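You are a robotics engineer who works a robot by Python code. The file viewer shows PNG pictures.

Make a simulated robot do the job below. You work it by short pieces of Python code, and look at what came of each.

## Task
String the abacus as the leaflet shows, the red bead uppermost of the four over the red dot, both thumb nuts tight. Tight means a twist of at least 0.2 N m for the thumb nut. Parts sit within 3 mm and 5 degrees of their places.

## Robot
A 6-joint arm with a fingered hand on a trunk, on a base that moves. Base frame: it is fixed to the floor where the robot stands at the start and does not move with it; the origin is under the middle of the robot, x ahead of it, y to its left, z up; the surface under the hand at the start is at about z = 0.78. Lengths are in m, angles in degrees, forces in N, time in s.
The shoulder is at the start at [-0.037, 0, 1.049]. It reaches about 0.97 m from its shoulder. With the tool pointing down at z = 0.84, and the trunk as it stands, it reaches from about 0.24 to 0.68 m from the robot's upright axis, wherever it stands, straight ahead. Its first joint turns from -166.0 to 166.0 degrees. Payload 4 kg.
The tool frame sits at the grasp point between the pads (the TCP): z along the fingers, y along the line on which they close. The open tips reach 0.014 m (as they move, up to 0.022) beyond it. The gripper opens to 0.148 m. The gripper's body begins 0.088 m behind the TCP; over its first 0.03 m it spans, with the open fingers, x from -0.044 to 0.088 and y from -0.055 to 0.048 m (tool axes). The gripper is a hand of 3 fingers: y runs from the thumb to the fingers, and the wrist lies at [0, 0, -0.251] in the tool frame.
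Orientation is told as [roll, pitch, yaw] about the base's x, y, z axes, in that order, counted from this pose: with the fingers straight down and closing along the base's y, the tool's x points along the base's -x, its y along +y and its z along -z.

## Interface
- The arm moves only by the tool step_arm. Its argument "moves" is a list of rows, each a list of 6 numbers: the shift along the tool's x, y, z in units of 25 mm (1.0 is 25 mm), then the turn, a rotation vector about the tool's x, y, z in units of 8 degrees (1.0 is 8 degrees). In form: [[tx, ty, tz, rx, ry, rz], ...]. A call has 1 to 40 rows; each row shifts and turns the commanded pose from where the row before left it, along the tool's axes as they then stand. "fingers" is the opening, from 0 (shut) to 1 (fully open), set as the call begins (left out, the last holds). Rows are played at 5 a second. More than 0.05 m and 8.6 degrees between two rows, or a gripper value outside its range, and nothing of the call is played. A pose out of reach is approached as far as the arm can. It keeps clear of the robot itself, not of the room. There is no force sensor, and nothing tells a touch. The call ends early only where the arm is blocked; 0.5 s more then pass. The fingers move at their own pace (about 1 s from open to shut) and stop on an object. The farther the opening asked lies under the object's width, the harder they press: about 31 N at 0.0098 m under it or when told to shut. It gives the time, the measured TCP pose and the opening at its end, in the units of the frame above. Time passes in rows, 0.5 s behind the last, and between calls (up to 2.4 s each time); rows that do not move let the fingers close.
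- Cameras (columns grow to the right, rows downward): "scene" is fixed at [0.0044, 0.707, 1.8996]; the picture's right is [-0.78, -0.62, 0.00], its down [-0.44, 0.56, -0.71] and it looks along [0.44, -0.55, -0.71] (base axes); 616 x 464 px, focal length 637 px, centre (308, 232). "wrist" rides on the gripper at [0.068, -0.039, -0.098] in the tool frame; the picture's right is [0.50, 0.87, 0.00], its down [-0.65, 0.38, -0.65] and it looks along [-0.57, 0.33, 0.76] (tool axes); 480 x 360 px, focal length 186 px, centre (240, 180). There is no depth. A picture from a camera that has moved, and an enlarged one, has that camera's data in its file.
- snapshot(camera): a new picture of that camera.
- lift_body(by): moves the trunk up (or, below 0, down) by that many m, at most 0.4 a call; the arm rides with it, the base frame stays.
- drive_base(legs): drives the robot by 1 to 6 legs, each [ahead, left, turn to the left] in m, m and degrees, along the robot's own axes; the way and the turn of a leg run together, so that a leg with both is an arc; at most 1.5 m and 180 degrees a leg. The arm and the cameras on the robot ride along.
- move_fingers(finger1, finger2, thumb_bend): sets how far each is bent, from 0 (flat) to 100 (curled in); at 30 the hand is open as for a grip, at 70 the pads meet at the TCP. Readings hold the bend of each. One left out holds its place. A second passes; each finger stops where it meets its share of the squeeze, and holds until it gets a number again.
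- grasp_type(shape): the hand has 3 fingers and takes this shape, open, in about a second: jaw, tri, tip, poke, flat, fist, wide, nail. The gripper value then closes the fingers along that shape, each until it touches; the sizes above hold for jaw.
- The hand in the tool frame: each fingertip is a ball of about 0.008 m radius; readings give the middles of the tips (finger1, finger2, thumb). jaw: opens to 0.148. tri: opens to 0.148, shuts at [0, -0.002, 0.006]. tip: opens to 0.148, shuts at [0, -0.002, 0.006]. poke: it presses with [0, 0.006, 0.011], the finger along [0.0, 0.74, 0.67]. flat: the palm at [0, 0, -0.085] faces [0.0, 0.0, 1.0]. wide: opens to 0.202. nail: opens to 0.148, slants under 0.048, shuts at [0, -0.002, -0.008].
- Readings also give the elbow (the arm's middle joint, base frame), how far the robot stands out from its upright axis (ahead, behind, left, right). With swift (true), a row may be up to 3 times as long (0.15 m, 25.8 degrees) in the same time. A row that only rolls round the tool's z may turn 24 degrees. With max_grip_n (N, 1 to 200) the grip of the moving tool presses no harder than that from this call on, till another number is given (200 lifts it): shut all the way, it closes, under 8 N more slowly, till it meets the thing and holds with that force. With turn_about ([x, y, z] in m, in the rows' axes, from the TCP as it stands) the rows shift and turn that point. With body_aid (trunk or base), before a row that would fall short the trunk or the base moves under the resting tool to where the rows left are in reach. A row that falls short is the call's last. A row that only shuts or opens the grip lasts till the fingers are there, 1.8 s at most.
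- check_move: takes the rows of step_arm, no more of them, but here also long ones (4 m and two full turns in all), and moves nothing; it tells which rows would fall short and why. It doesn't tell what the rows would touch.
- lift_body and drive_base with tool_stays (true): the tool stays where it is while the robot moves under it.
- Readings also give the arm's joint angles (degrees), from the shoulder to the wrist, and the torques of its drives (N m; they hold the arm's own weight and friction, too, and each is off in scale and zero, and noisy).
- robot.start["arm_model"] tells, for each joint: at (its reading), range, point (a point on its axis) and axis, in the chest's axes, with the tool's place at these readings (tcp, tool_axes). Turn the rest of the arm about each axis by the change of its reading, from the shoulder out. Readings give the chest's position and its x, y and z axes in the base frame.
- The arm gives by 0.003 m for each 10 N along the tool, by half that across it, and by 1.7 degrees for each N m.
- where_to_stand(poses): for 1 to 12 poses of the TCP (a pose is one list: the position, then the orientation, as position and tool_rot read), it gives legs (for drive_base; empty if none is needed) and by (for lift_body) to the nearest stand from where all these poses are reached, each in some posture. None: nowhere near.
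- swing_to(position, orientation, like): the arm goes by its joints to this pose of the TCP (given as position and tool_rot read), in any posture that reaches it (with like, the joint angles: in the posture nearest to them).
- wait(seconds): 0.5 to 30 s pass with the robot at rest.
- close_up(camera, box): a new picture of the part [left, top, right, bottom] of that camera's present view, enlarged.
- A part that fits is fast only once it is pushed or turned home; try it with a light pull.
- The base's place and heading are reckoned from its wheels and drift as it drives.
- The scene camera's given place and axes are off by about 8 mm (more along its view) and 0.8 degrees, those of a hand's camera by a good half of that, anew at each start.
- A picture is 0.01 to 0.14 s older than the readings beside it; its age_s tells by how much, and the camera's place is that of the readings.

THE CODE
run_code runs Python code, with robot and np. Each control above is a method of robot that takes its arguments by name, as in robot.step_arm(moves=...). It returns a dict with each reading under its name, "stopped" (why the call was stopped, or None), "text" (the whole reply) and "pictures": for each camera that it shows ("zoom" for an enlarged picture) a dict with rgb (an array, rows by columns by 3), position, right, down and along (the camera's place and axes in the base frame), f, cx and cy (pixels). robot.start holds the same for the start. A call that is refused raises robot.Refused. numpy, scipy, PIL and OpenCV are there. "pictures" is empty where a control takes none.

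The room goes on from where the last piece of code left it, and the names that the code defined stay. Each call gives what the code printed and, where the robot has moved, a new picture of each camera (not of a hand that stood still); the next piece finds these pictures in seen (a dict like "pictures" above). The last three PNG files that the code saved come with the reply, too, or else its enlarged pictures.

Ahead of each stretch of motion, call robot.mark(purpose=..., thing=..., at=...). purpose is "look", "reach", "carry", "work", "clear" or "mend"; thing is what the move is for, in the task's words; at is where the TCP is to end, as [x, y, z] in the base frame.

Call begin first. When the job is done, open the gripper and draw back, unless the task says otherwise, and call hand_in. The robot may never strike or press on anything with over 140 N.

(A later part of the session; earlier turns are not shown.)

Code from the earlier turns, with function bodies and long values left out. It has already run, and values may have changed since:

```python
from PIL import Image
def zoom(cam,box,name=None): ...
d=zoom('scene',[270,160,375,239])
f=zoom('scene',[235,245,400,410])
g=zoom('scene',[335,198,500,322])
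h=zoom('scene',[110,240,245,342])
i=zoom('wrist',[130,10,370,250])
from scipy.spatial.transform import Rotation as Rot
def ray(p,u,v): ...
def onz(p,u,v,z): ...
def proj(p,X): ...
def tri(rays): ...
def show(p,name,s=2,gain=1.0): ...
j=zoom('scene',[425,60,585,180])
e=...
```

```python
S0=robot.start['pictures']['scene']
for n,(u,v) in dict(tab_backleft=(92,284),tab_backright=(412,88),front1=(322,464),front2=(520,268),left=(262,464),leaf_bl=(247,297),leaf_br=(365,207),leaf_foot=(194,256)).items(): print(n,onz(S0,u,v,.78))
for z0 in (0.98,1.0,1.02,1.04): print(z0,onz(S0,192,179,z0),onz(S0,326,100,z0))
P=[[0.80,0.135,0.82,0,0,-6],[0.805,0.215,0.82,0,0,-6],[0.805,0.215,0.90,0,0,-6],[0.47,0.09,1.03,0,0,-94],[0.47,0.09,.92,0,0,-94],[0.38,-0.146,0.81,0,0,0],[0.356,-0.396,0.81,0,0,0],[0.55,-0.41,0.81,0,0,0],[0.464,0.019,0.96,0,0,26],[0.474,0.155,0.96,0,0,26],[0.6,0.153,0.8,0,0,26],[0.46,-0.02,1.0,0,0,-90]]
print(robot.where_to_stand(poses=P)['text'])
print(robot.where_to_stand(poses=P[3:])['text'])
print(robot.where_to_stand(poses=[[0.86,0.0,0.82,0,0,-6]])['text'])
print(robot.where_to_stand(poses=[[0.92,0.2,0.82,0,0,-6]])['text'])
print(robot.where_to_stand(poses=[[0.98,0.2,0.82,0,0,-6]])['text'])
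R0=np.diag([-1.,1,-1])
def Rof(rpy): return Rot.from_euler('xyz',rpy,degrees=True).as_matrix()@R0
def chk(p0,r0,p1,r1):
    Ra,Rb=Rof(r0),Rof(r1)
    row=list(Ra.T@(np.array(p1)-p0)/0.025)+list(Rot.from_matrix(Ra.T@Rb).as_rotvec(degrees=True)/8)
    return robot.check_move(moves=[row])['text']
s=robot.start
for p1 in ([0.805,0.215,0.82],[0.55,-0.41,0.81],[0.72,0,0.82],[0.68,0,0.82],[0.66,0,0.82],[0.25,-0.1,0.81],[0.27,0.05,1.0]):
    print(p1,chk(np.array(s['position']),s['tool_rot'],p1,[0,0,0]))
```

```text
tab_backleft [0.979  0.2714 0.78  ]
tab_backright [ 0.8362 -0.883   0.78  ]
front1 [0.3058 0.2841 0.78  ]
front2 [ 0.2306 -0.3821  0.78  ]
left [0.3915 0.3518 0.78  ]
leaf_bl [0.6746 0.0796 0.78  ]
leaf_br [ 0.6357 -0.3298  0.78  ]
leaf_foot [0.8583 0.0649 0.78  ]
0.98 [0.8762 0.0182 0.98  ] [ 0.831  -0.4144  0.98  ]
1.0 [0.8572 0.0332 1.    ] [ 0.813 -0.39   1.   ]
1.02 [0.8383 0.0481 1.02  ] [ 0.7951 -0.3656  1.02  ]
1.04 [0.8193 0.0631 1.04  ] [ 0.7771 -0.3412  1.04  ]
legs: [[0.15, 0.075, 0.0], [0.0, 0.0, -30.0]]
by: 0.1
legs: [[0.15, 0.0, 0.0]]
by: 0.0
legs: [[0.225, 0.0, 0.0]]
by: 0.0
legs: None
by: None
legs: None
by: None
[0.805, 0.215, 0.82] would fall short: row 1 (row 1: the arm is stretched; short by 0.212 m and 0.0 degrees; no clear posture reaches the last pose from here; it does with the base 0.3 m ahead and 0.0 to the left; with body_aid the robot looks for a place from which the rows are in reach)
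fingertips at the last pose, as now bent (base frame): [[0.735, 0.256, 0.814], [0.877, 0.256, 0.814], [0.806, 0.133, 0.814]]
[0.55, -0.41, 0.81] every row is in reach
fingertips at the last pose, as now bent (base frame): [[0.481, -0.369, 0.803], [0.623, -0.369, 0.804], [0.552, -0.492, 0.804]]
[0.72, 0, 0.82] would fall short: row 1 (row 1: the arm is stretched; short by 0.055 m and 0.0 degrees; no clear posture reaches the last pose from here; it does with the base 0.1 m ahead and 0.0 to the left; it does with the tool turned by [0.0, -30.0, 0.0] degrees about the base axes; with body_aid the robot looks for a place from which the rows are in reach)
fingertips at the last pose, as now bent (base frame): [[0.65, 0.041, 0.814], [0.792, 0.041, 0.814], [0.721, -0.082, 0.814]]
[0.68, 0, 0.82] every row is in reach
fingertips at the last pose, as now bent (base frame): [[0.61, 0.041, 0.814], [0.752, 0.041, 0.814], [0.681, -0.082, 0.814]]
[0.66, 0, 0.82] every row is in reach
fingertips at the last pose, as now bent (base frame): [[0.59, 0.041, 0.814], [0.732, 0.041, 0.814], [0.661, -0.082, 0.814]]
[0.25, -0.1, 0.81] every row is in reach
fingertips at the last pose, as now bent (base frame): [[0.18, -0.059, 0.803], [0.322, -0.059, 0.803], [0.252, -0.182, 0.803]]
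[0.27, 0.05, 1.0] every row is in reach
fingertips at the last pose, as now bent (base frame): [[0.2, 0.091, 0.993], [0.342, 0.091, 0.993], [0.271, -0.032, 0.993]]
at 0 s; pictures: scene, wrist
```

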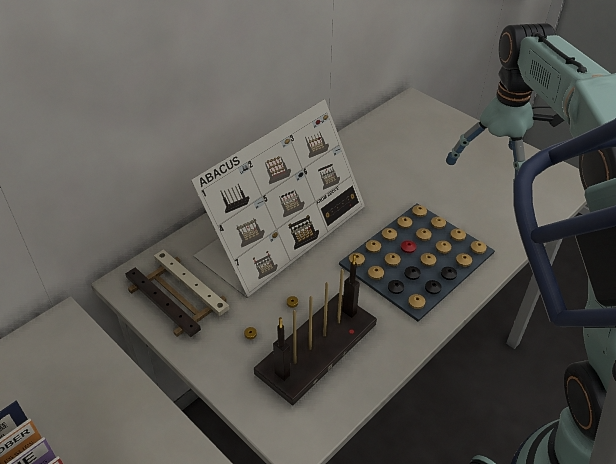

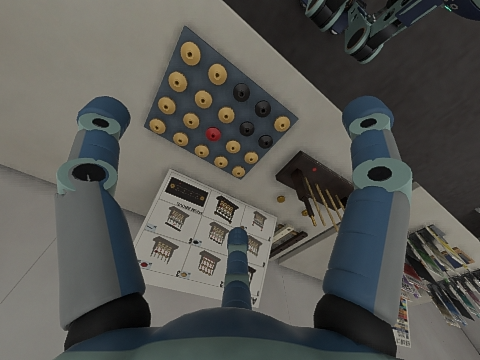

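```python
def zat(cam,u,v,k=6):
    W,H=(616,464) if cam=='scene' else (480,360)
    w,h=W/k,H/k
    u=min(max(u,w/2),W-w/2);v=min(max(v,h/2),H-h/2)
    return zoom(cam,[u-w/2,v-h/2,u+w/2,v+h/2])
def mosaic(cam,box,k=6):
    # returns a virtual picture at k times, built from close-ups
    import cv2
    W,H=(616,464) if cam=='scene' else (480,360)
    f0,cx0,cy0=(637.4,308,232) if cam=='scene' else (186.0,240,180)
    l,t,r,b=box; w,h=W/k,H/k
    nx=int(np.ceil((r-l)/(w-3)));ny=int(np.ceil((b-t)/(h-3)))
    OW,OH=int((r-l)*k),int((b-t)*k)
    out=np.zeros((OH,OW,3),np.uint8)
    us=np.linspace(l+w/2-1,r-w/2+1,nx) if nx>1 else [(l+r)/2]
    vs=np.linspace(t+h/2-1,b-h/2+1,ny) if ny>1 else [(t+b)/2]
    F,CX,CY=f0*k,(cx0-l)*k,(cy0-t)*k
    for u in us:
        for v in vs:
            p=zat(cam,u,v,k); s=F/p['f']
            M=np.array([[s,0,CX-0.5-s*(p['cx']-0.5)],[0,s,CY-0.5-s*(p['cy']-0.5)]])
            im=cv2.warpAffine(p['rgb'],M,(OW,OH),flags=cv2.INTER_LINEAR,borderMode=cv2.BORDER_REPLICATE)
            m=np.zeros(p['rgb'].shape[:2],np.uint8);m[2:-2,2:-2]=1
            m=cv2.warpAffine(m,M,(OW,OH),flags=cv2.INTER_NEAREST)>0
            out[m]=im[m]
    q=dict(p);q.update(rgb=out,f=F,cx=CX,cy=CY,cam=cam);return q
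import time;t0=time.time()
SM0=mosaic('scene',[80,80,520,420]); print(time.time()-t0,SM0['rgb'].shape)
def crop(p,u,v,w,h,name,s=2,gain=1.3):
    im=Image.fromarray(np.clip(p['rgb']*float(gain),0,255).astype(np.uint8)).crop((u,v,u+w,v+h)).resize((int(w*s),int(h*s)),Image.LANCZOS); im.save(name)
crop(SM0,1480,980,500,400,'a.png',2.5); crop(SM0,950,1250,500,400,'b.png',2.5)
off=np.array([0.18,0.04,0])
for p1,y in [([0.82,0.2,0.82],-6),([0.82,0.2,0.87],-6),([0.47,0.09,1.04],-94),([0.47,0.09,.92],-94),([0.38,-0.146,0.80],0),([0.356,-0.396,0.80],0),([0.55,-0.41,0.80],10),([0.464,0.019,0.96],26),([0.464,0.019,1.03],26),([0.474,0.155,0.96],26),([0.6,0.153,0.8],26),([0.46,-0.02,1.0],-90)]:
    print(p1,chk(np.array(s['position']),s['tool_rot'],np.array(p1)-off,[0,0,y]).split('\n')[0])
```

```text
24.12613010406494 (2040, 2640, 3)
[0.82, 0.2, 0.82] every row is in reach
[0.82, 0.2, 0.87] every row is in reach
[0.47, 0.09, 1.04] every row is in reach
[0.47, 0.09, 0.92] every row is in reach
[0.38, -0.146, 0.8] every row is in reach
[0.356, -0.396, 0.8] every row is in reach
[0.55, -0.41, 0.8] every row is in reach
[0.464, 0.019, 0.96] every row is in reach
[0.464, 0.019, 1.03] every row is in reach
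[0.474, 0.155, 0.96] every row is in reach
[0.6, 0.153, 0.8] every row is in reach
[0.46, -0.02, 1.0] every row is in reach
at 0 s; pictures: scene, wrist, a.png, b.png
```

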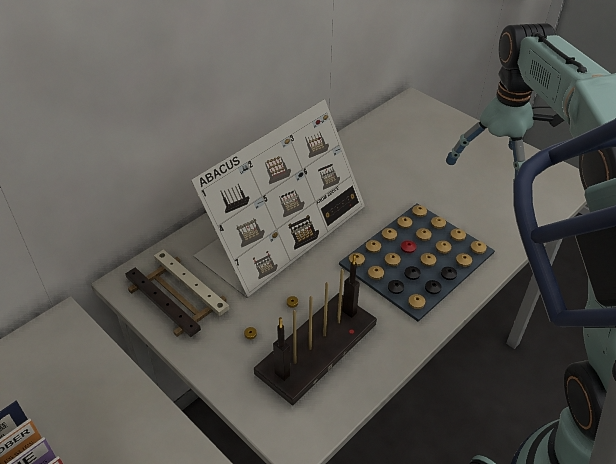

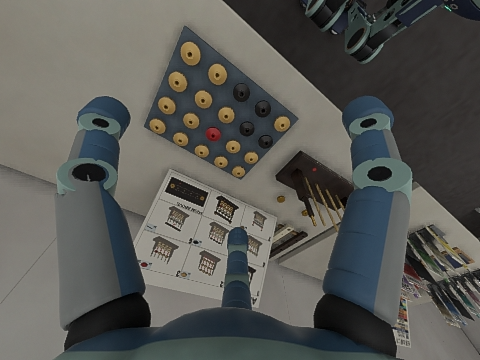

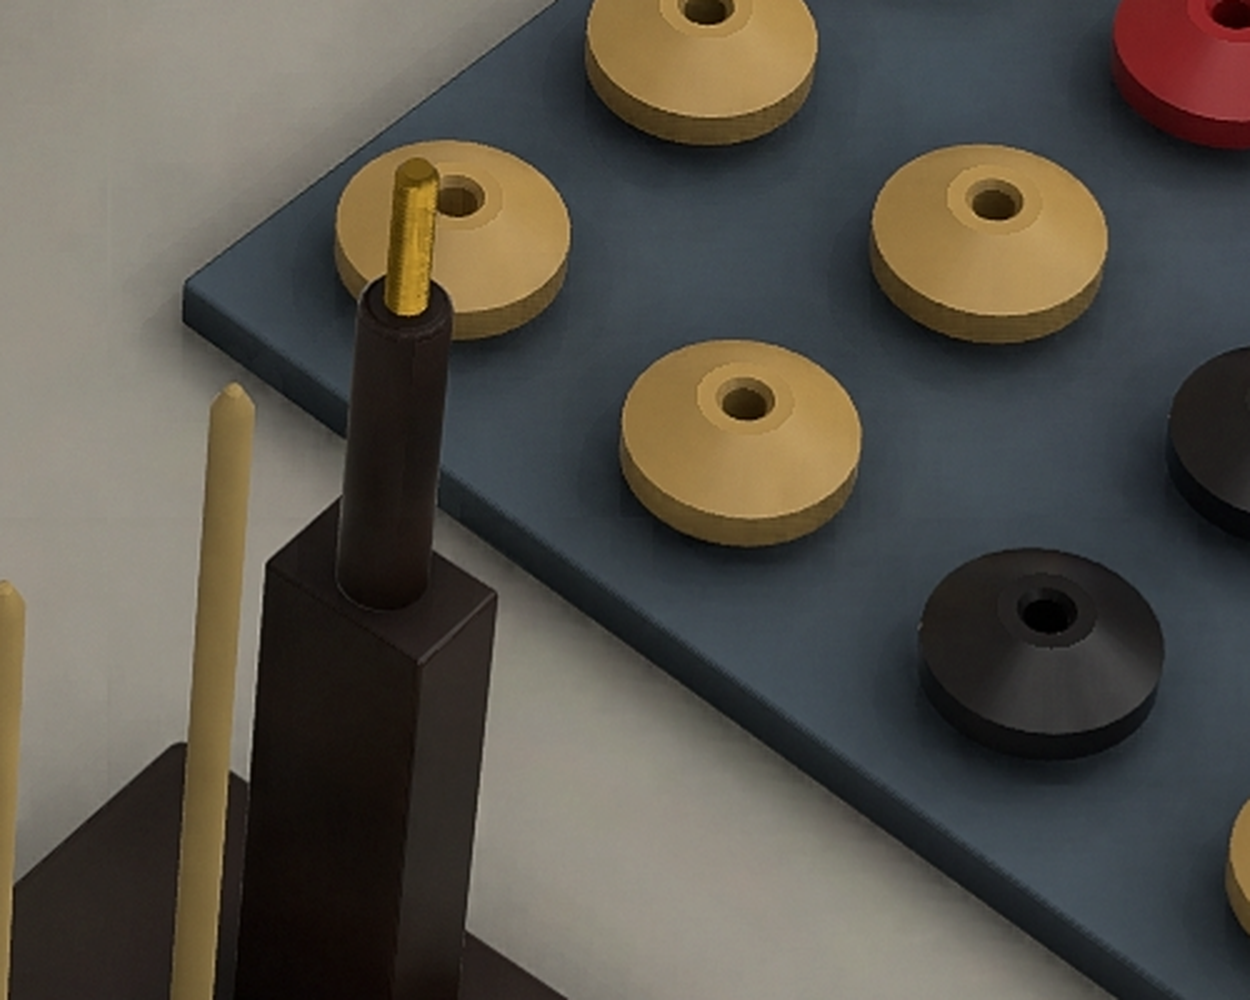

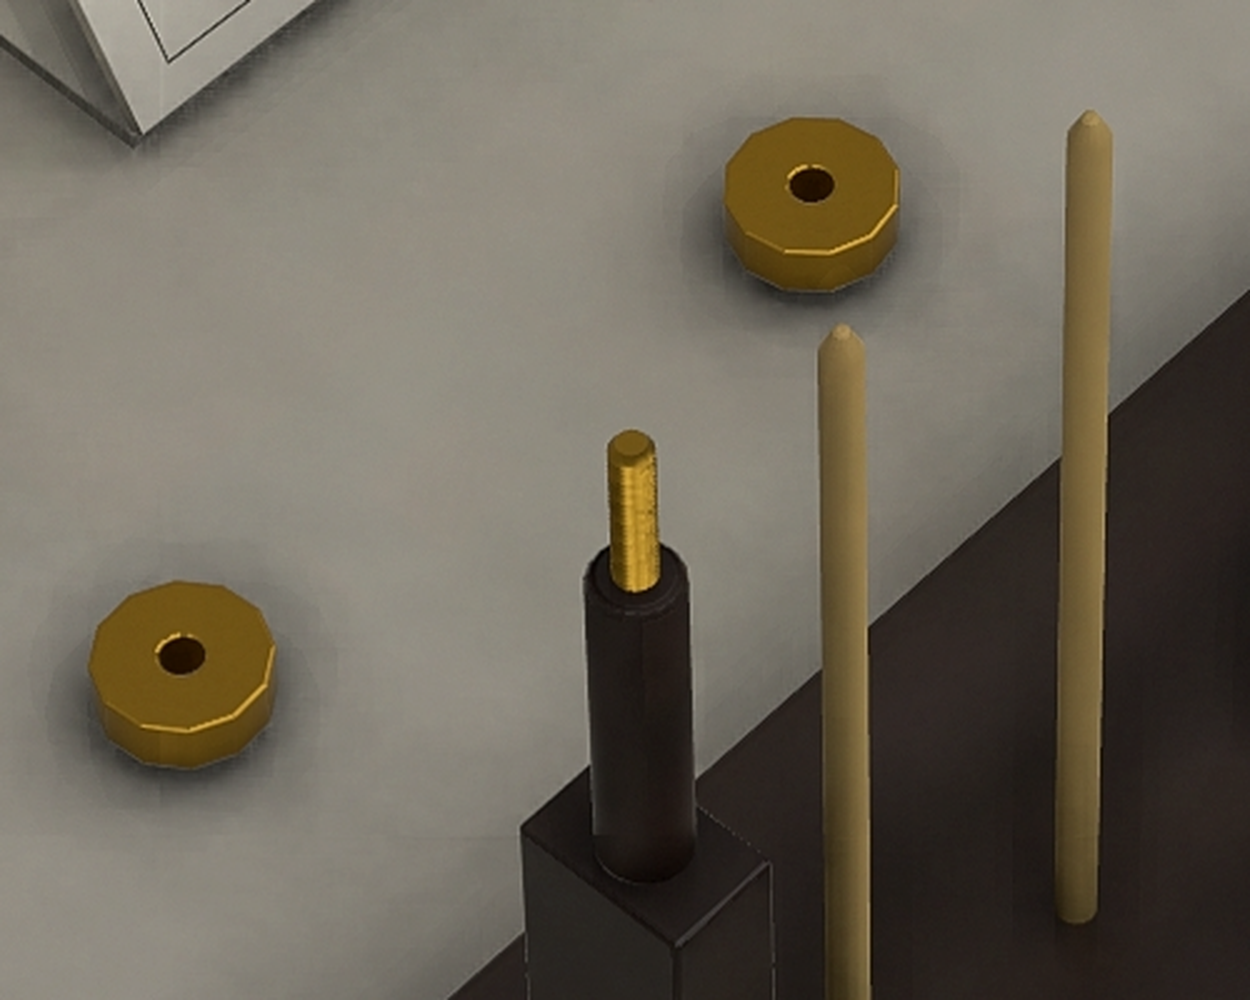

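```python
robot.mark(purpose='reach',thing='tan beads on the tray (stand within reach of all parts)',at=[0.52,-0.255,1.1275])
r=robot.drive_base(legs=[[0.18,0.04,0]]); print(r['text'])
last=r
```

```text
clock: 1.8
position: [0.5248, -0.2555, 1.1276]
tool_rot: [0.0, 0.1, 0.1]
opening: 0.1477
shape: jaw
bend: [30.0, 30.0, 30.0]
fingertips: [[0.0707, 0.0408, 0.0063], [-0.0713, 0.0411, 0.0064], [0.0007, -0.0823, 0.0065]]
joint angles: [43.3, 7.0, 0.0, 85.3, 7.2, 80.2, -134.1]
joint torques: [1.11, -13.66, -0.37, -6.54, -0.11, -0.07, 0.02]
elbow: [0.269, -0.0182, 1.3983]
trunk travel left (down, up): [-0.2, 0.117]
robot x, y, heading: [0.1798, 0.041, 0.1]
stands out: [0.424, 0.308, 0.357, 0.386]
chest position: [0.1155, 0.0388, 1.0535]
chest axes: [[0.9838, 0.0017, -0.1794], [-0.0017, 1.0, 0.0], [0.1794, 0.0003, 0.9838]]
at 2 s; pictures: scene, wrist
```

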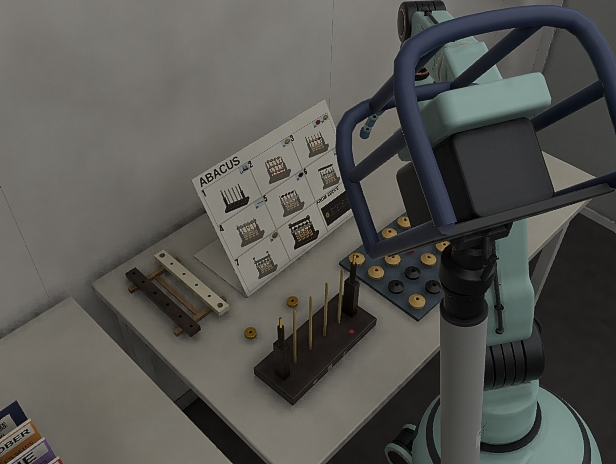

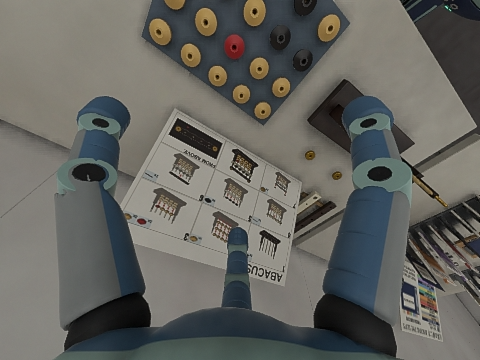

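```python
VIEWS={}
def keep(name,box=(60,0,420,200),k=4):
    p=mosaic('wrist',list(box),k); p['tcp']=np.array(last['position']);p['rot']=np.array(last['tool_rot']);p['tips']=np.array(last['fingertips'])
    VIEWS[name]=p; return p
keep('v1',(100,0,440,260),4)
CMD=dict(p=np.array(last['position'],float),R=Rof(last['tool_rot']))
def rows_for(poses):
    p,R=CMD['p'].copy(),CMD['R'].copy();rows=[]
    for q,Q in poses:
        rows.append([float(x) for x in list(R.T@(q-p)/0.025)+list(Rot.from_matrix(R.T@Q).as_rotvec(degrees=True)/8)]);p,R=q,Q
    return rows
LOG=[]
def play(poses,fingers=None,quiet=False,**kw):
    global last
    rows=rows_for(poses)
    if fingers is not None: kw['fingers']=float(fingers)
    r=robot.step_arm(moves=rows,**kw); last=r
    CMD['p'],CMD['R']=np.array(poses[-1][0],float),poses[-1][1]
    e=np.array(r['position'])-CMD['p']; er=Rot.from_matrix(Rof(r['tool_rot'])@CMD['R'].T).as_rotvec(degrees=True)
    LOG.append((CMD['p'].copy(),CMD['R'].copy(),{k:v for k,v in r.items() if k!='pictures'}))
    if not quiet or r['stopped']: print('t',r['clock'],'rows',len(rows),'pos',r['position'],r['tool_rot'],'err mm',np.round(e*1000,1),np.round(er,2),'open',r['opening'],'stopped',r['stopped'])
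    if r['stopped']: raise RuntimeError(r['text'])
    return r
from scipy.spatial.transform import Slerp
def path(wps,R1=None,blend=0.04,vmax=0.045,acc=0.016,vend=0.0,rot_span=(0.0,1.0),wmax=7.5):
    # polyline with rounded corners, trapezoid speed (m per row), turn spread over rot_span of the way
    P=[CMD['p']]+[np.array(w,float) for w in wps]
    pts=[P[0]]
    for k in range(1,len(P)-1):
        a,b,c=P[k-1],P[k],P[k+1]; bl=blend[k-1] if hasattr(blend,'__len__') else blend
        la,lc=np.linalg.norm(a-b),np.linalg.norm(c-b)
        da=min(bl,la*(0.9 if k==1 else 0.5));dc=min(bl,lc*(0.9 if k==len(P)-2 else 0.5))
        A=b+(a-b)/la*da;C=b+(c-b)/lc*dc
        for t in np.linspace(0,1,15): pts.append((1-t)**2*A+2*t*(1-t)*b+t*t*C)
    pts.append(P[-1]);pts=np.array(pts)
    s=np.r_[0,np.cumsum(np.linalg.norm(np.diff(pts,axis=0),axis=1))];L=s[-1]
    R0_=CMD['R'];R1=R0_ if R1 is None else R1
    rv=Rot.from_matrix(R1@R0_.T).as_rotvec()
    ss=np.linspace(0,L,400);v=np.minimum(vmax,np.minimum(np.sqrt(2*acc*ss+1e-9),np.sqrt(vend**2+2*acc*(L-ss)+1e-9)))
    tt=np.r_[0,np.cumsum(np.diff(ss)/(0.5*(v[1:]+v[:-1])))] if L>1e-6 else np.linspace(0,1,400)
    n=max(1,int(np.ceil(tt[-1])))
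    while True:
        si=np.interp(np.arange(1,n+1)/n*tt[-1],tt,ss)
        fr=si/L if L>1e-6 else np.arange(1,n+1)/n
        u=np.clip((fr-rot_span[0])/(rot_span[1]-rot_span[0]),0,1)
        if np.max(np.diff(np.r_[0,u]))*np.degrees(np.linalg.norm(rv))<=wmax: break
        n+=1
    return [(np.array([np.interp(a,s,pts[:,j]) for j in range(3)]),Rot.from_rotvec(rv*b).as_matrix()@R0_) for a,b in zip(si,u)]
def Y(yaw): return Rof([0,0,yaw])
def op(w): return w/0.148
robot.mark(purpose='reach',thing='first tan bead',at=[0.38,-0.146,0.81])
play(path([[0.43,-0.185,0.98]],Y(5)),fingers=op(0.048))
print(last['text'])
p=keep('v2',(40,0,480,300),4); show(p,'a.png',1,1.3)
```

```text
t 3.9 rows 8 pos [0.4302, -0.186, 0.9777] [0.1, -0.3, 4.8] err mm [ 0.2 -1.  -2.3] [ 0.13 -0.29 -0.2 ] open 0.0491 stopped None
clock: 3.9
position: [0.4302, -0.186, 0.9777]
tool_rot: [0.1, -0.3, 4.8]
opening: 0.0491
shape: jaw
bend: [63.0, 63.0, 55.0]
fingertips: [[0.0204, 0.0115, 0.0034], [-0.0202, 0.0114, 0.0025], [-0.0005, -0.0321, 0.0046]]
joint angles: [42.6, -3.0, 0.0, 124.4, 9.3, 51.2, -142.7]
joint torques: [0.18, -10.07, -0.45, -5.69, -0.08, -0.18, 0.03]
elbow: [0.2238, 0.0289, 1.4146]
joints allow a turn about the tool's z of: [310.0, -30.0]
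trunk travel left (down, up): [-0.2, 0.117]
robot x, y, heading: [0.1803, 0.0411, 0.1]
stands out: [0.306, 0.309, 0.356, 0.3]
chest position: [0.1155, 0.0389, 1.0535]
chest axes: [[0.9839, 0.0017, -0.1789], [-0.0017, 1.0, 0.0], [0.1789, 0.0003, 0.9839]]
at 4 s; pictures: scene, wrist, a.png
```

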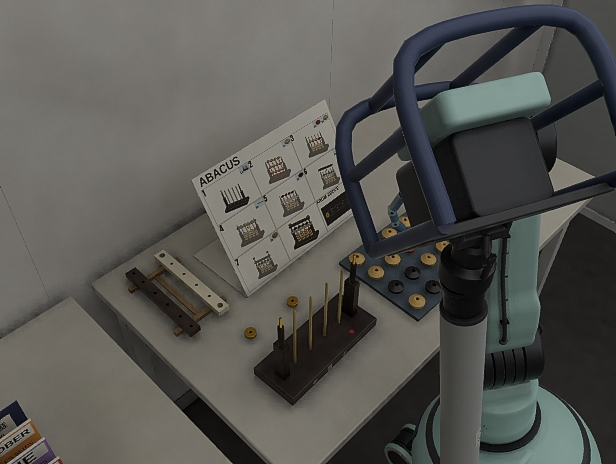

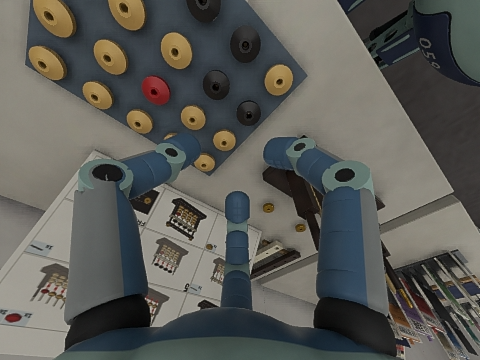

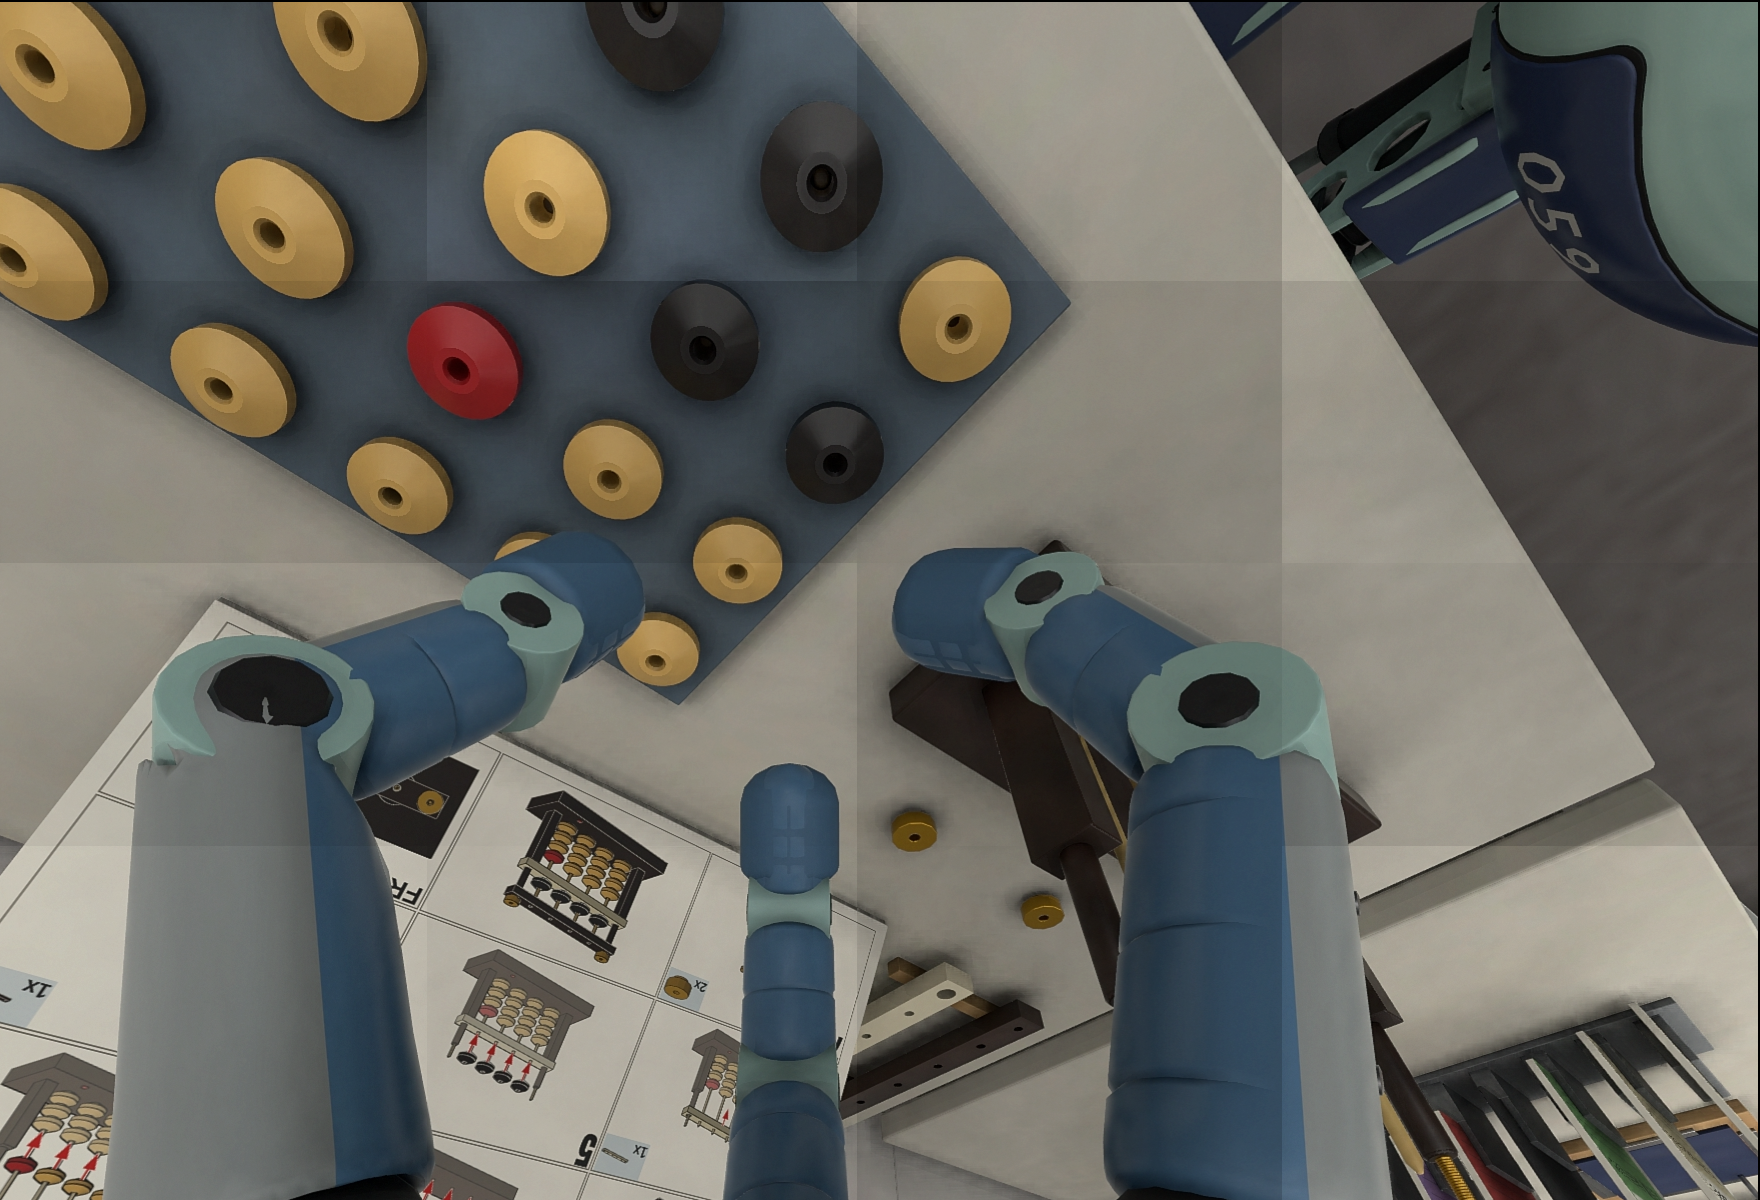

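```python
import cv2
from scipy import ndimage as ndi
from scipy.optimize import least_squares
def tanmask(rgb):
    x=cv2.GaussianBlur(rgb.astype(np.float32),(0,0),0.7)
    return (x[...,0]-x[...,2])/(x[...,0]+x[...,2]+20)
def blobs(p,thr=0.16,amin=1500):
    t=tanmask(p['rgb']); m=ndi.binary_fill_holes(ndi.binary_opening(t>thr,iterations=2))
    lab,n=ndi.label(m);out=[]
    for k,sl in enumerate(ndi.find_objects(lab)):
        mm=(lab[sl]==k+1)
        if mm.sum()<amin: continue
        cs,_=cv2.findContours(np.pad(mm,1).astype(np.uint8),cv2.RETR_EXTERNAL,cv2.CHAIN_APPROX_NONE)
        c=max(cs,key=len)[:,0,:].astype(float)-1+[sl[1].start,sl[0].start]
        H,W=t.shape
        edge=c[:,0].min()<4 or c[:,1].min()<4 or c[:,0].max()>W-5 or c[:,1].max()>H-5
        el=cv2.fitEllipse(c.astype(np.float32)); fill=mm.sum()/(np.pi*el[1][0]*el[1][1]/4)
        hull=cv2.contourArea(cv2.convexHull(c.astype(np.float32)))/max(cv2.contourArea(c.astype(np.float32)),1)
        out.append(dict(c=c,cen=c.mean(0)+0.5,area=mm.sum(),edge=edge,fill=fill,hull=hull))
    return out
def refine_contour(p,c,n=48,w=4):
    # sub-pixel edge on R-B along the outward normal
    x=p['rgb'].astype(np.float32); d=x[...,0]-x[...,2]
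    idx=np.linspace(0,len(c),n,endpoint=False).astype(int);k=max(3,len(c)//40);out=[]
    cs=ndi.gaussian_filter1d(c,2,axis=0,mode='wrap');cen=c.mean(0)
    for i_ in idx:
        tg=cs[(i_+k)%len(c)]-cs[i_-k];nn=np.array([tg[1],-tg[0]]);nn/=np.linalg.norm(nn)
        if nn@(cs[i_]-cen)<0: nn=-nn
        ts=np.arange(-w,w+.01,.25);q=cs[i_]+ts[:,None]*nn
        v=ndi.map_coordinates(d,[q[:,1],q[:,0]],order=1,mode='nearest');mid=(v[:4].mean()+v[-4:].mean())/2
        j_=np.where((v[:-1]>=mid)&(v[1:]<mid))[0]
        if len(j_): j_=j_[0]; out.append(cs[i_]+nn*(ts[j_]+.25*(v[j_]-mid)/(v[j_]-v[j_+1]))+0.5)
    return np.array(out)
# grid of beads in scene camera: (row from front, column from left)
gp={(0,0):(612,774),(0,1):(734,666),(0,2):(851,563),(0,3):(964,465),(0,4):(1072,369),(1,0):(456,664),(1,1):(579,561),(1,2):(698,463),(1,3):(811,367),(1,4):(920,275),(2,0):(307,560),(2,1):(430,461),(2,2):(550,366),(2,3):(663,274),(2,4):(773,186),(3,0):(163,458),(3,1):(287,363),(3,2):(406,272),(3,3):(521,184),(3,4):(631,99)}
B0={k:onz(g,u/2,v/2,0.797) for k,(u,v) in gp.items()}
BLACK=[(0,1),(0,2),(1,0),(1,1)];RED=(2,2)
for nm,p in [('S',SM0),('v1',VIEWS['v1']),('v2',VIEWS['v2'])]:
    print(nm)
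    for b in blobs(p):
        X=onz(p,*b['cen'],0.797);k=min(B0,key=lambda k:np.linalg.norm(B0[k]-X))
        print(k,np.round((X-B0[k])*1000,0),b['area'],b['edge'],round(b['fill'],3),round(b['hull'],3))
show(VIEWS['v1'],'a.png',1,1.3)
```

```text
S
(3, 4) [  67. -646.    0.] 1511 True 0.342 2.342
(3, 4) [  51. -612.    0.] 2365 True 0.604 1.717
(3, 4) [-0.  0.  0.] 5012 False 1.023 1.013
(3, 3) [-0.  0.  0.] 5271 False 1.023 1.01
(2, 4) [0. 0. 0.] 5254 False 1.023 1.012
(3, 2) [-0.  0.  0.] 5545 False 1.023 1.01
(2, 3) [0. 0. 0.] 5563 False 1.022 1.011
(1, 4) [0. 1. 0.] 5552 False 1.022 1.01
(3, 1) [-0.  1.  0.] 5812 False 1.022 1.011
(2, 2) [0. 0. 0.] 5844 False 1.022 1.009
(1, 3) [0. 0. 0.] 5865 False 1.022 1.012
(0, 4) [0. 0. 0.] 5877 False 1.021 1.012
(3, 0) [-0.  2.  0.] 5840 False 1.017 1.058
(2, 1) [0. 0. 0.] 6120 False 1.021 1.01
(1, 2) [0. 0. 0.] 6128 False 1.021 1.01
(0, 3) [0. 0. 0.] 6167 False 1.021 1.012
(3, 0) [249. 333.   0.] 20807 False 0.37 2.41
(2, 0) [0. 0. 0.] 6470 False 1.021 1.01
(2, 0) [ 23. 107.   0.] 6098 False 0.785 1.101
(2, 0) [ 26. 156.   0.] 6269 False 0.838 1.084
(3, 0) [342. 383.   0.] 2517 False 0.988 1.026
(2, 0) [ -4. 107.   0.] 6317 False 0.684 1.597
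(0, 0) [-0.  0.  0.] 7252 False 1.02 1.01
(2, 0) [ 29. 207.   0.] 6454 False 0.881 1.078
(3, 0) [ 38. 192.   0.] 4148 False 1.025 1.013
(2, 0) [ 33. 255.   0.] 6368 False 0.817 1.08
(3, 0) [176. 401.   0.] 2822 False 0.978 1.021
(3, 0) [ 54. 312.   0.] 4615 False 1.024 1.016
v1
(3, 4) [-16. -11.  -0.] 2395 True 0.894 1.011
(2, 2) [-30. -14.  -0.] 7756 True 1.009 1.008
(3, 3) [-28. -15.  -0.] 7688 False 1.019 1.009
(0, 0) [ 24. -19.  -0.] 7564 False 1.019 1.01
(3, 4) [ 33. -23.  -0.] 7284 False 1.019 1.008
(3, 2) [-29. -13.  -0.] 6272 False 1.021 1.011
(3, 3) [ 32. -21.  -0.] 5918 False 1.021 1.01
(3, 1) [-31. -11.  -0.] 5237 False 1.022 1.011
(3, 2) [ 31. -19.  -0.] 4914 False 1.023 1.011
(2, 0) [ 27. -17.  -0.] 4487 False 1.024 1.011
(3, 1) [ 29. -17.  -0.] 4168 False 1.025 1.012
(3, 0) [ 28. -16.  -0.] 3611 False 1.027 1.011
(2, 0) [  5. 130.  -0.] 2086 False 0.925 1.109
(3, 0) [175.  23.  -0.] 1698 False 0.943 1.334
(1, 0) [ 81. 502.  -0.] 2619 False 0.661 1.586
v2
(3, 4) [-26. -15.  -0.] 17169 True 1.005 1.005
(2, 3) [-25. -14.  -0.] 14624 True 0.951 1.006
(2, 2) [-29. -14.  -0.] 14384 False 1.014 1.008
(3, 3) [-28. -15.  -0.] 14433 False 1.013 1.009
(3, 4) [ 33. -19.  -0.] 10976 True 0.968 1.008
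(0, 0) [ 25. -18.  -0.] 11071 False 1.015 1.008
(3, 2) [-29. -13.  -0.] 10447 False 1.015 1.008
(3, 3) [ 32. -21.  -0.] 10431 False 1.014 1.009
(3, 1) [-30. -11.  -0.] 7860 False 1.018 1.01
(3, 2) [ 31. -19.  -0.] 7812 False 1.017 1.008
(3, 0) [-31.  -9.  -0.] 6185 False 1.021 1.01
(3, 0) [ 29. -14.  -0.] 4508 False 1.001 1.029
(2, 0) [ 23. 139.  -0.] 2100 False 0.947 1.132
(3, 0) [ 60. 166.  -0.] 1563 False 1.041 1.014
(3, 0) [ 126. 1003.   -0.] 1596 True 0.593 1.441
at 4 s; pictures: a.png
```

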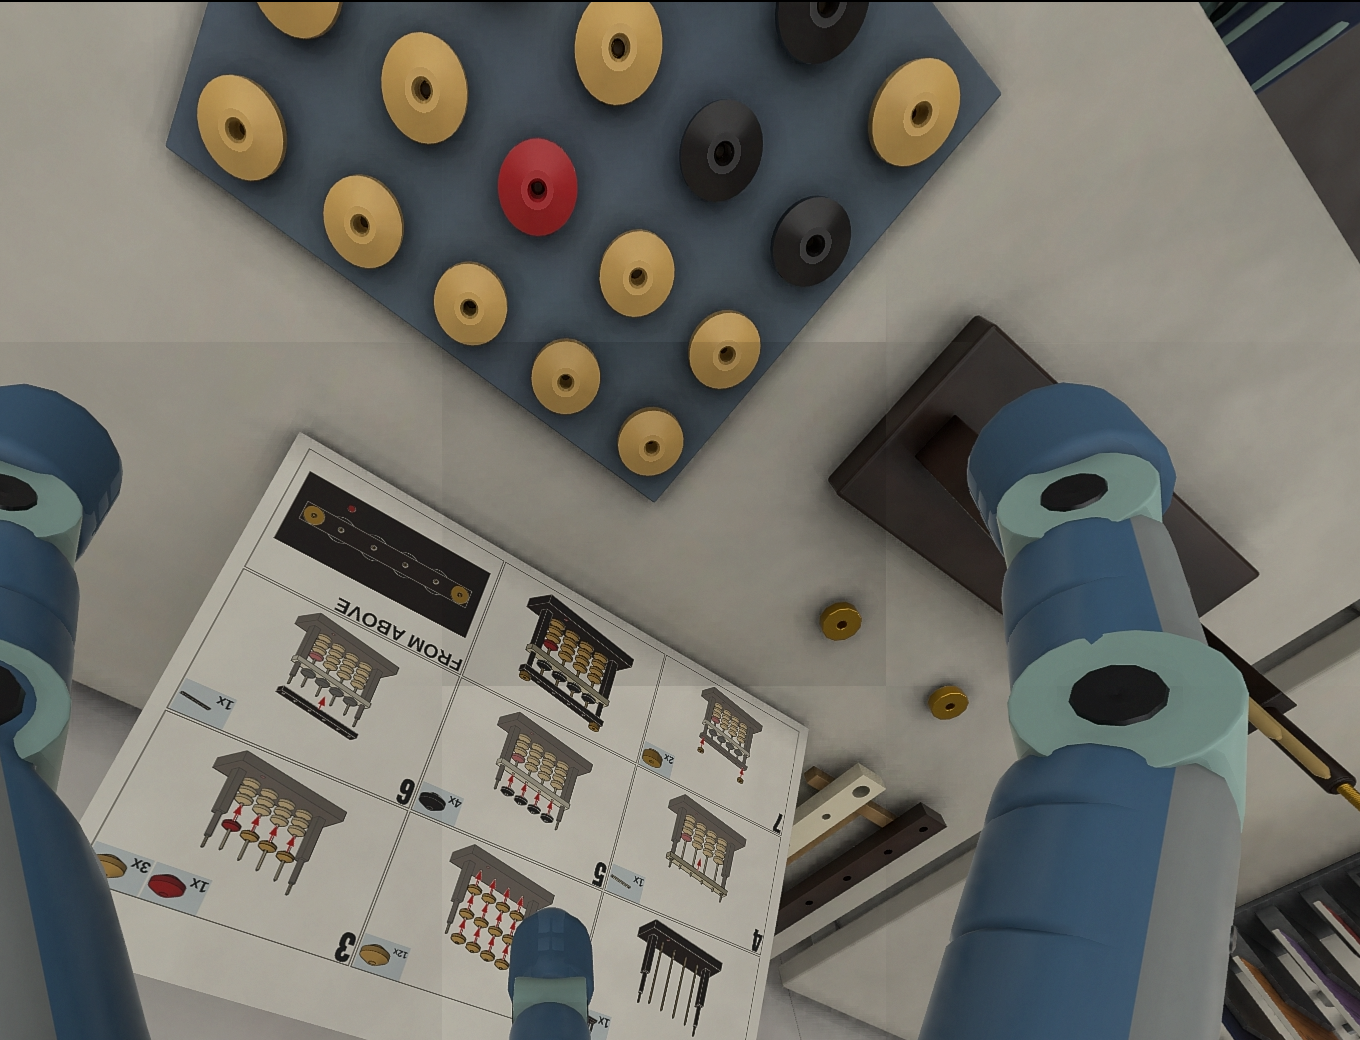

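```python
def sheet(items,name,half=30,s=4,gain=1.5,cols=5):
    # items: (picture,u,v,label): crops with a cross at the given point
    tiles=[]
    for p,u,v,lb in items:
        M=np.array([[s,0,half*s-0.5-s*(u-0.5)],[0,s,half*s-0.5-s*(v-0.5)]])
        t=cv2.warpAffine(p['rgb'],M,(2*half*s,2*half*s),flags=cv2.INTER_CUBIC)
        t=np.clip(t*float(gain),0,255).astype(np.uint8).copy();c=half*s
        for a,b in(((c-12,c),(c-4,c)),((c+4,c),(c+12,c)),((c,c-12),(c,c-4)),((c,c+4),(c,c+12))): cv2.line(t,a,b,(0,255,0),1)
        cv2.putText(t,str(lb),(3,14),cv2.FONT_HERSHEY_SIMPLEX,.45,(255,255,0),1);tiles.append(t)
    while len(tiles)%cols: tiles.append(np.zeros_like(tiles[0]))
    Image.fromarray(np.vstack([np.hstack(tiles[k:k+cols]) for k in range(0,len(tiles),cols)])).save(name)
def conv(pa,u,v,pb): return ((u-pa['cx'])*pb['f']/pa['f']+pb['cx'],(v-pa['cy'])*pb['f']/pa['f']+pb['cy'])
V1,V2=VIEWS['v1'],VIEWS['v2'];VIEWS['S']=SM0
cs=lambda p,u,v:conv(p,u/2,v/2,SM0)
PT={'nutR':{'S':(950+811/2.5,1250+184/2.5),'v1':(841.5,625),'v2':(914.5,838)},
'nutL':{'S':(950+181/2.5,1250+654/2.5),'v1':(949.5,706.5),'v2':(1043.5,918)},
'beam0':{'S':cs(h,1002,592),'v1':(861.5,791.5),'v2':(946,994)},
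'beam1':{'S':cs(h,904,509),'v1':(826,817),'v2':(909,1014)},
'bar0':{'S':cs(h,739,782),'v1':(923.5,823),'v2':(1018,1029)},
'bar1':{'S':cs(h,642,693),'v1':(888,852),'v2':(981,1046.5)},
'bar2':{'S':cs(h,525,586),'v1':(847,878.5),'v2':(938,1066.5)},
'bar3':{'S':cs(h,413,482),'v1':(809,903),'v2':(898,1085)},
'tFL':{'S':cs(g,621,908),'v1':(1001,94),'v2':(1071,303)},
'tBL':{'S':cs(g,29,484),'v1':(654,502),'v2':(679,705)},
'tBR':{'S':cs(g,612,41),'v1':(166,146)},
'lBL':{'S':cs(e,171,908),'v1':(798,732),'v2':(875,931)},
'lBR':{'S':cs(d,1080,537),'v1':(309,449),'v2':(226,622)},
'lM':{'S':cs(d,382,109),'v1':(410,810)},
'ldot':{'S':cs(d,943,530),'v1':(352,509)}}
sheet([(VIEWS[v],*uv,k+' '+v) for k,o in PT.items() for v,uv in o.items()],'a.png',half=20,s=5,cols=7)
```

```text
at 4 s; pictures: a.png
```

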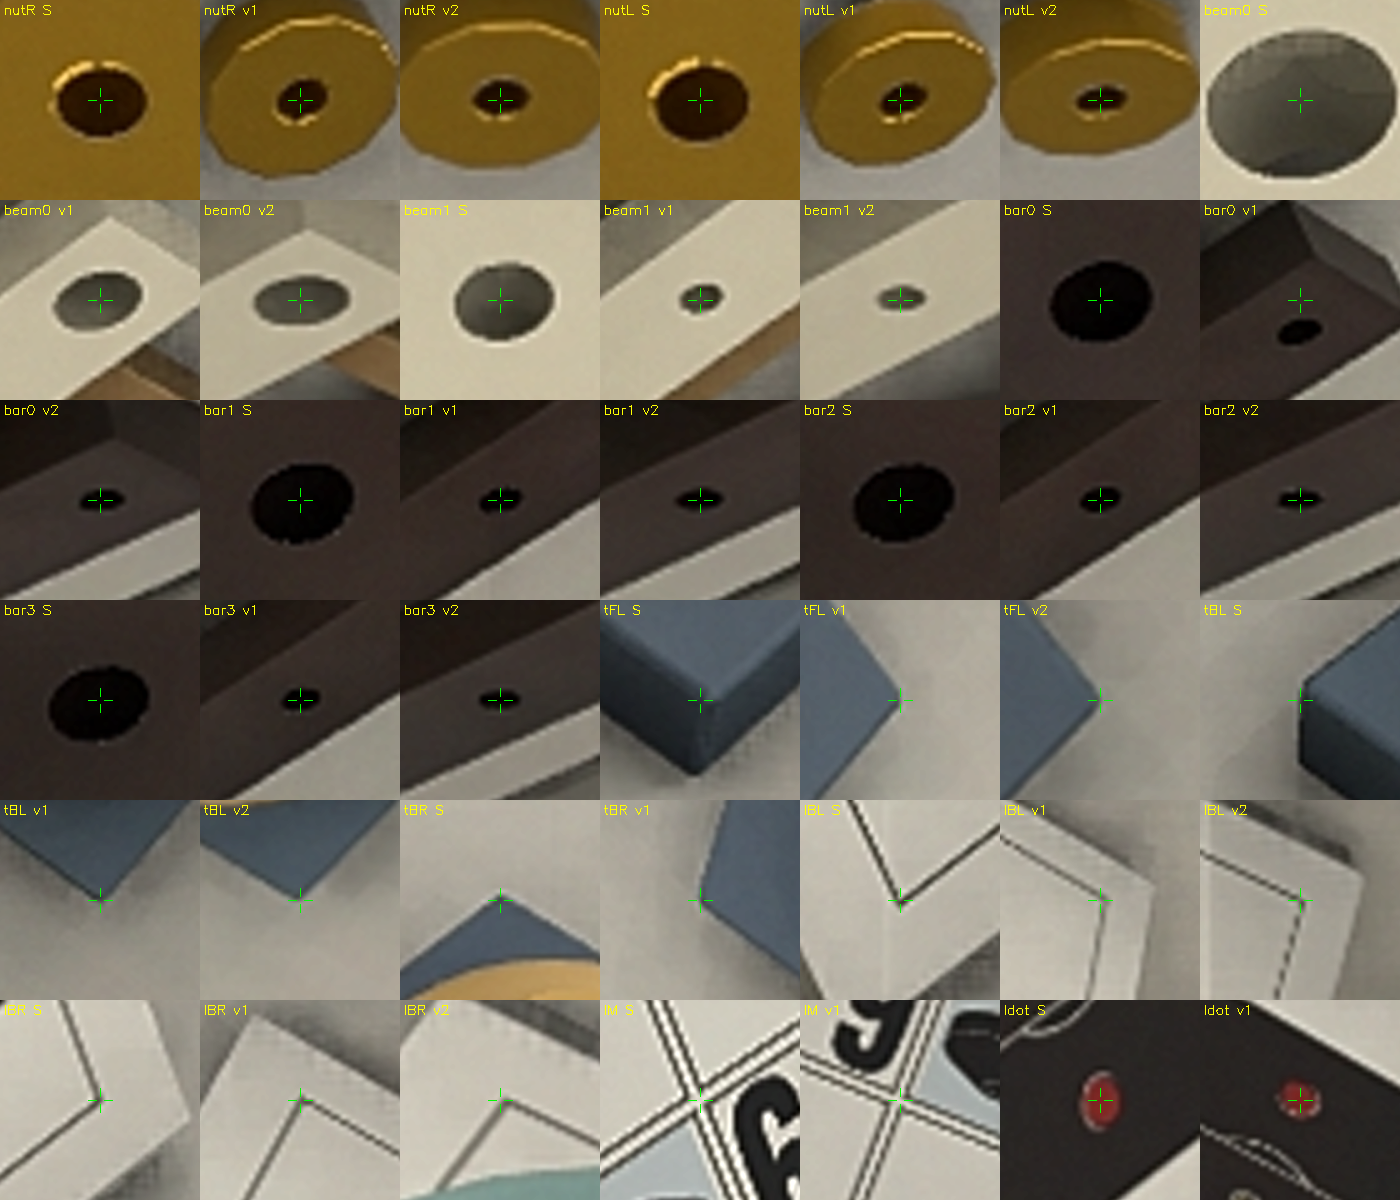

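```python
PT['bar0']['v1']=(923.3,829.3);u,v=PT['tBL']['S'];PT['tBL']['S']=(u+.3,v-3);u,v=PT['tBR']['S'];PT['tBR']['S']=(u,v-1.2)
PT['lBL']['v1']=(799,731.5)
def camRt(p):
    R=np.stack([p['right'],p['down'],p['along']],1);U,_,Vt=np.linalg.svd(R);return U@Vt,np.array(p['position'],float)
def fixed(p,d):
    R,t=camRt(p);R2=R@Rot.from_rotvec(d[3:6]).as_matrix();q=dict(p)
    q.update(position=t+R@d[:3],right=R2[:,0],down=R2[:,1],along=R2[:,2]);return q
def rays(p,uv):
    d=p['along']+np.outer((uv[:,0]-p['cx'])/p['f'],p['right'])+np.outer((uv[:,1]-p['cy'])/p['f'],p['down'])
    return d/np.linalg.norm(d,axis=1,keepdims=True)
def sil_res(p,uv,c,R,hh):
    d=rays(p,uv);o=p['position']
    a=o+d*((c[2]+hh-o[2])/d[:,2])[:,None];b=o+d*((c[2]-hh-o[2])/d[:,2])[:,None]
    a,b=a[:,:2]-c[:2],b[:,:2]-c[:2];ab=b-a;t=np.clip(-(a*ab).sum(1)/(ab*ab).sum(1),0,1)
    return (np.linalg.norm(a+t[:,None]*ab,axis=1)-R)/np.linalg.norm(c-o)*p['f']
SIL={}
def add_sil(nm,Bref,pc=None):
    p=VIEWS[nm];pc=pc or p
    for b in blobs(p):
        if b['edge'] or b['hull']>1.014 or b['fill']<1.005: continue
        X=onz(pc,*b['cen'],0.797);k=min(Bref,key=lambda k:np.linalg.norm(Bref[k][:2]-X[:2]))
        if np.linalg.norm(Bref[k][:2]-X[:2])<0.012: SIL[nm,k]=refine_contour(p,b['c'],32)
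add_sil('S',B0);B1={k:v+[0.029,-0.019,0] for k,v in B0.items()};add_sil('v1',B1);add_sil('v2',B1)
print(len(SIL))
def BA(verbose=True):
    global CS,CW,BD,BZ,BR,BH,PX,VN
    bk=sorted({k for _,k in SIL});pk=list(PT);vk=[v for v in VIEWS if v!='S' and (any(v==n for n,_ in SIL) or any(v in o for o in PT.values()))]
    P0=[tri([ray(cam_of(v),*uv) for v,uv in PT[k].items()])[0] for k in pk]
    x0=np.r_[CS,CW,BZ,BR,BH,0.0,np.ravel([BD[k][:2] for k in bk]),np.ravel(P0),np.zeros(6*len(vk))]
    def un(x):
        n=16;bd=x[n:n+2*len(bk)].reshape(-1,2);n+=2*len(bk);px=x[n:n+3*len(pk)].reshape(-1,3);n+=3*len(pk)
        return dict(zip(bk,bd)),dict(zip(pk,px)),dict(zip(vk,x[n:].reshape(-1,6)))
    def res(x,det=False):
        bd,px,vn=un(x);cams={'S':fixed(SM0,x[:6])}
        for v in vk: cams[v]=fixed(VIEWS[v],x[6:12]+vn[v])
        r1=[(sil_res(cams[v],uv,np.r_[bd[k],x[12]],x[13],x[14])-x[15]) for (v,k),uv in SIL.items()]
        r2=[proj(cams[v],px[k])-uv for k in pk for v,uv in PT[k].items()]
        if det: return r1,r2
        pr=[x[:3]/.008,x[3:6]/.012,x[6:9]/.004,x[9:12]/.007,[x[15]/.5]]+[vn[v]/np.r_[[.0005]*3,[.0015]*3] for v in vk]
        return np.concatenate([np.concatenate(r1)/0.8,np.concatenate(r2)/0.7]+pr)
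    s=least_squares(res,x0,x_scale=0.001,loss='soft_l1',f_scale=2.0);x=s.x
    bd,PX,VN=un(x);CS,CW,BZ,BR,BH=x[:6],x[6:12],x[12],x[13],x[14]
    for k in bk: BD[k]=np.r_[bd[k],BZ]
    r1,r2=res(x,True);sd=np.sqrt(np.diag(np.linalg.pinv(s.jac.T@s.jac)))
    if verbose:
        print('sil rms',np.concatenate(r1).std(),'pt rms',np.concatenate(r2).std(),'bias',x[15])
        print('CS',CS,'\nCW',CW,'sd',sd[6:12]);print('bead z,R,hh',x[12:15],sd[12:15]);print({v:np.round(n*1000,1) for v,n in VN.items()})
        print([(k,v,np.round(r,1)) for (k,v),r in zip([(k,v) for k in pk for v in PT[k]],r2) if np.abs(r).max()>1.5])
def cam_of(v):
    p=VIEWS[v] if isinstance(v,str) else v
    return fixed(p,CS if p['position'][2]>1.8 else CW+(VN.get(v,0) if isinstance(v,str) else 0))
CS,CW,BZ,BR,BH,VN=np.zeros(6),np.zeros(6),0.797,0.018,0.003,{};BD={k:v.copy() for k,v in B1.items()}
BA()
for k,v in PX.items(): print(k,v)
for k,v in BD.items(): print(k,v)
```

```text
33
sil rms 0.3268357233504122 pt rms 0.3156608008526273 bias -0.11325019935197211
CS [-0.0037 -0.0073  0.0019  0.0085 -0.0058 -0.0188] 
CW [ 0.0013 -0.0019 -0.0005  0.0008 -0.0029 -0.001 ] sd [0.0036 0.0037 0.0036 0.0018 0.0032 0.0033]
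bead z,R,hh [0.7981 0.0184 0.0034] [0.0042 0.0001 0.    ]
{'v1': array([ 0.1,  0.1, -0.1, -1. ,  0.1,  1.2]), 'v2': array([-0.1, -0.1,  0.1,  1. , -0.2, -1.3])}
[('tFL', 'S', array([1.8, 0.4]))]
nutR [0.6049 0.0177 0.7908]
nutL [0.6185 0.1407 0.7906]
beam0 [0.7121 0.137  0.8038]
beam1 [0.749  0.1338 0.8038]
bar0 [0.7194 0.2166 0.8037]
bar1 [0.7561 0.2133 0.8038]
bar2 [0.8019 0.2091 0.8039]
bar3 [0.8474 0.2047 0.804 ]
tFL [ 0.3599 -0.1205  0.7872]
tBL [ 0.5973 -0.1446  0.7874]
tBR [ 0.5668 -0.4412  0.7885]
lBL [0.6958 0.0606 0.7895]
lBR [ 0.6709 -0.3399  0.7898]
lM [ 0.7659 -0.2116  0.9412]
ldot [ 0.6837 -0.3046  0.8087]
(0, 0) [ 0.3861 -0.1527  0.7981]
(0, 1) [ 0.3842 -0.2106  0.797 ]
(0, 2) [ 0.3769 -0.2687  0.797 ]
(0, 3) [ 0.368  -0.3317  0.7981]
(0, 4) [ 0.362  -0.3913  0.7981]
(1, 0) [ 0.4502 -0.1594  0.797 ]
(1, 1) [ 0.4429 -0.2176  0.797 ]
(1, 2) [ 0.4337 -0.2781  0.7981]
(1, 3) [ 0.4277 -0.3377  0.7981]
(1, 4) [ 0.4216 -0.3974  0.7981]
(2, 0) [ 0.5054 -0.1648  0.7981]
(2, 1) [ 0.4993 -0.2245  0.7981]
(2, 2) [ 0.4933 -0.2841  0.7981]
(2, 3) [ 0.4872 -0.3437  0.7981]
(2, 4) [ 0.4812 -0.4034  0.7981]
(3, 0) [ 0.565  -0.1709  0.7981]
(3, 1) [ 0.5589 -0.2305  0.7981]
(3, 2) [ 0.5529 -0.2902  0.7981]
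(3, 3) [ 0.5469 -0.3498  0.7981]
(3, 4) [ 0.5408 -0.4094  0.7981]
at 4 s; pictures: none, as the robot has not moved
```

```python
def draw_sphere(im,p,X,r,col=(0,255,0)):
    d=X-p['position'];L=np.linalg.norm(d);d/=L;a=np.cross(d,[0.3,0.5,0.8]);a/=np.linalg.norm(a);b=np.cross(d,a)
    th=np.linspace(0,2*np.pi,60);rr=r*np.sqrt(1-(r/L)**2);C=X-d*r*r/L
    uv=proj(p,C+rr*(np.outer(np.cos(th),a)+np.outer(np.sin(th),b)))-0.5
    cv2.polylines(im,[np.round(uv*16).astype(np.int32)],True,col,1,cv2.LINE_AA,4)
def draw_circle(im,p,X,r,col=(0,255,0),R=np.eye(3)):
    th=np.linspace(0,2*np.pi,60);uv=proj(p,X+r*(np.outer(np.cos(th),R[:,0])+np.outer(np.sin(th),R[:,1])))-0.5
    cv2.polylines(im,[np.round(uv*16).astype(np.int32)],True,col,1,cv2.LINE_AA,4)
def bright(p,gain=1.4): return np.clip(p['rgb']*float(gain),0,255).astype(np.uint8).copy()
V2b=keep('v2b',(150,110,330,250),6)
for nm,fn in(('v1','a.png'),('v2b','b.png')):
    p=VIEWS[nm];pc=fixed(p,CW);im=bright(p)
    for t in p['tips']: draw_sphere(im,pc,p['tcp']+Rof(p['rot'])@t,0.008)
    Image.fromarray(im).save(fn)
    R,t=camRt(p);print(Rof(p['rot']).T@(t-p['tcp']),'\n',Rof(p['rot']).T@R)
u,v=proj(cam_of('S'),V2['tcp']);print(u,v)
p=zat('scene',400,212,6);pc=fixed(p,CS);im=bright(p)
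for t in V2['tips']: draw_sphere(im,pc,V2['tcp']+Rof(V2['rot'])@t,0.008)
Image.fromarray(im).resize((1232,928),Image.LANCZOS).save('c.png')
```

```text
[ 0.0691 -0.0386 -0.097 ] 
 [[ 0.5008 -0.6539 -0.5671]
 [ 0.8656  0.3793  0.327 ]
 [ 0.0013 -0.6546  0.756 ]]
[ 0.0684 -0.0387 -0.1002] 
 [[ 0.4994 -0.6552 -0.5668]
 [ 0.8664  0.378   0.3264]
 [ 0.0004 -0.654   0.7565]]
2031.7867278519498 881.4693202867951
at 4 s; pictures: a.png, b.png, c.png
```

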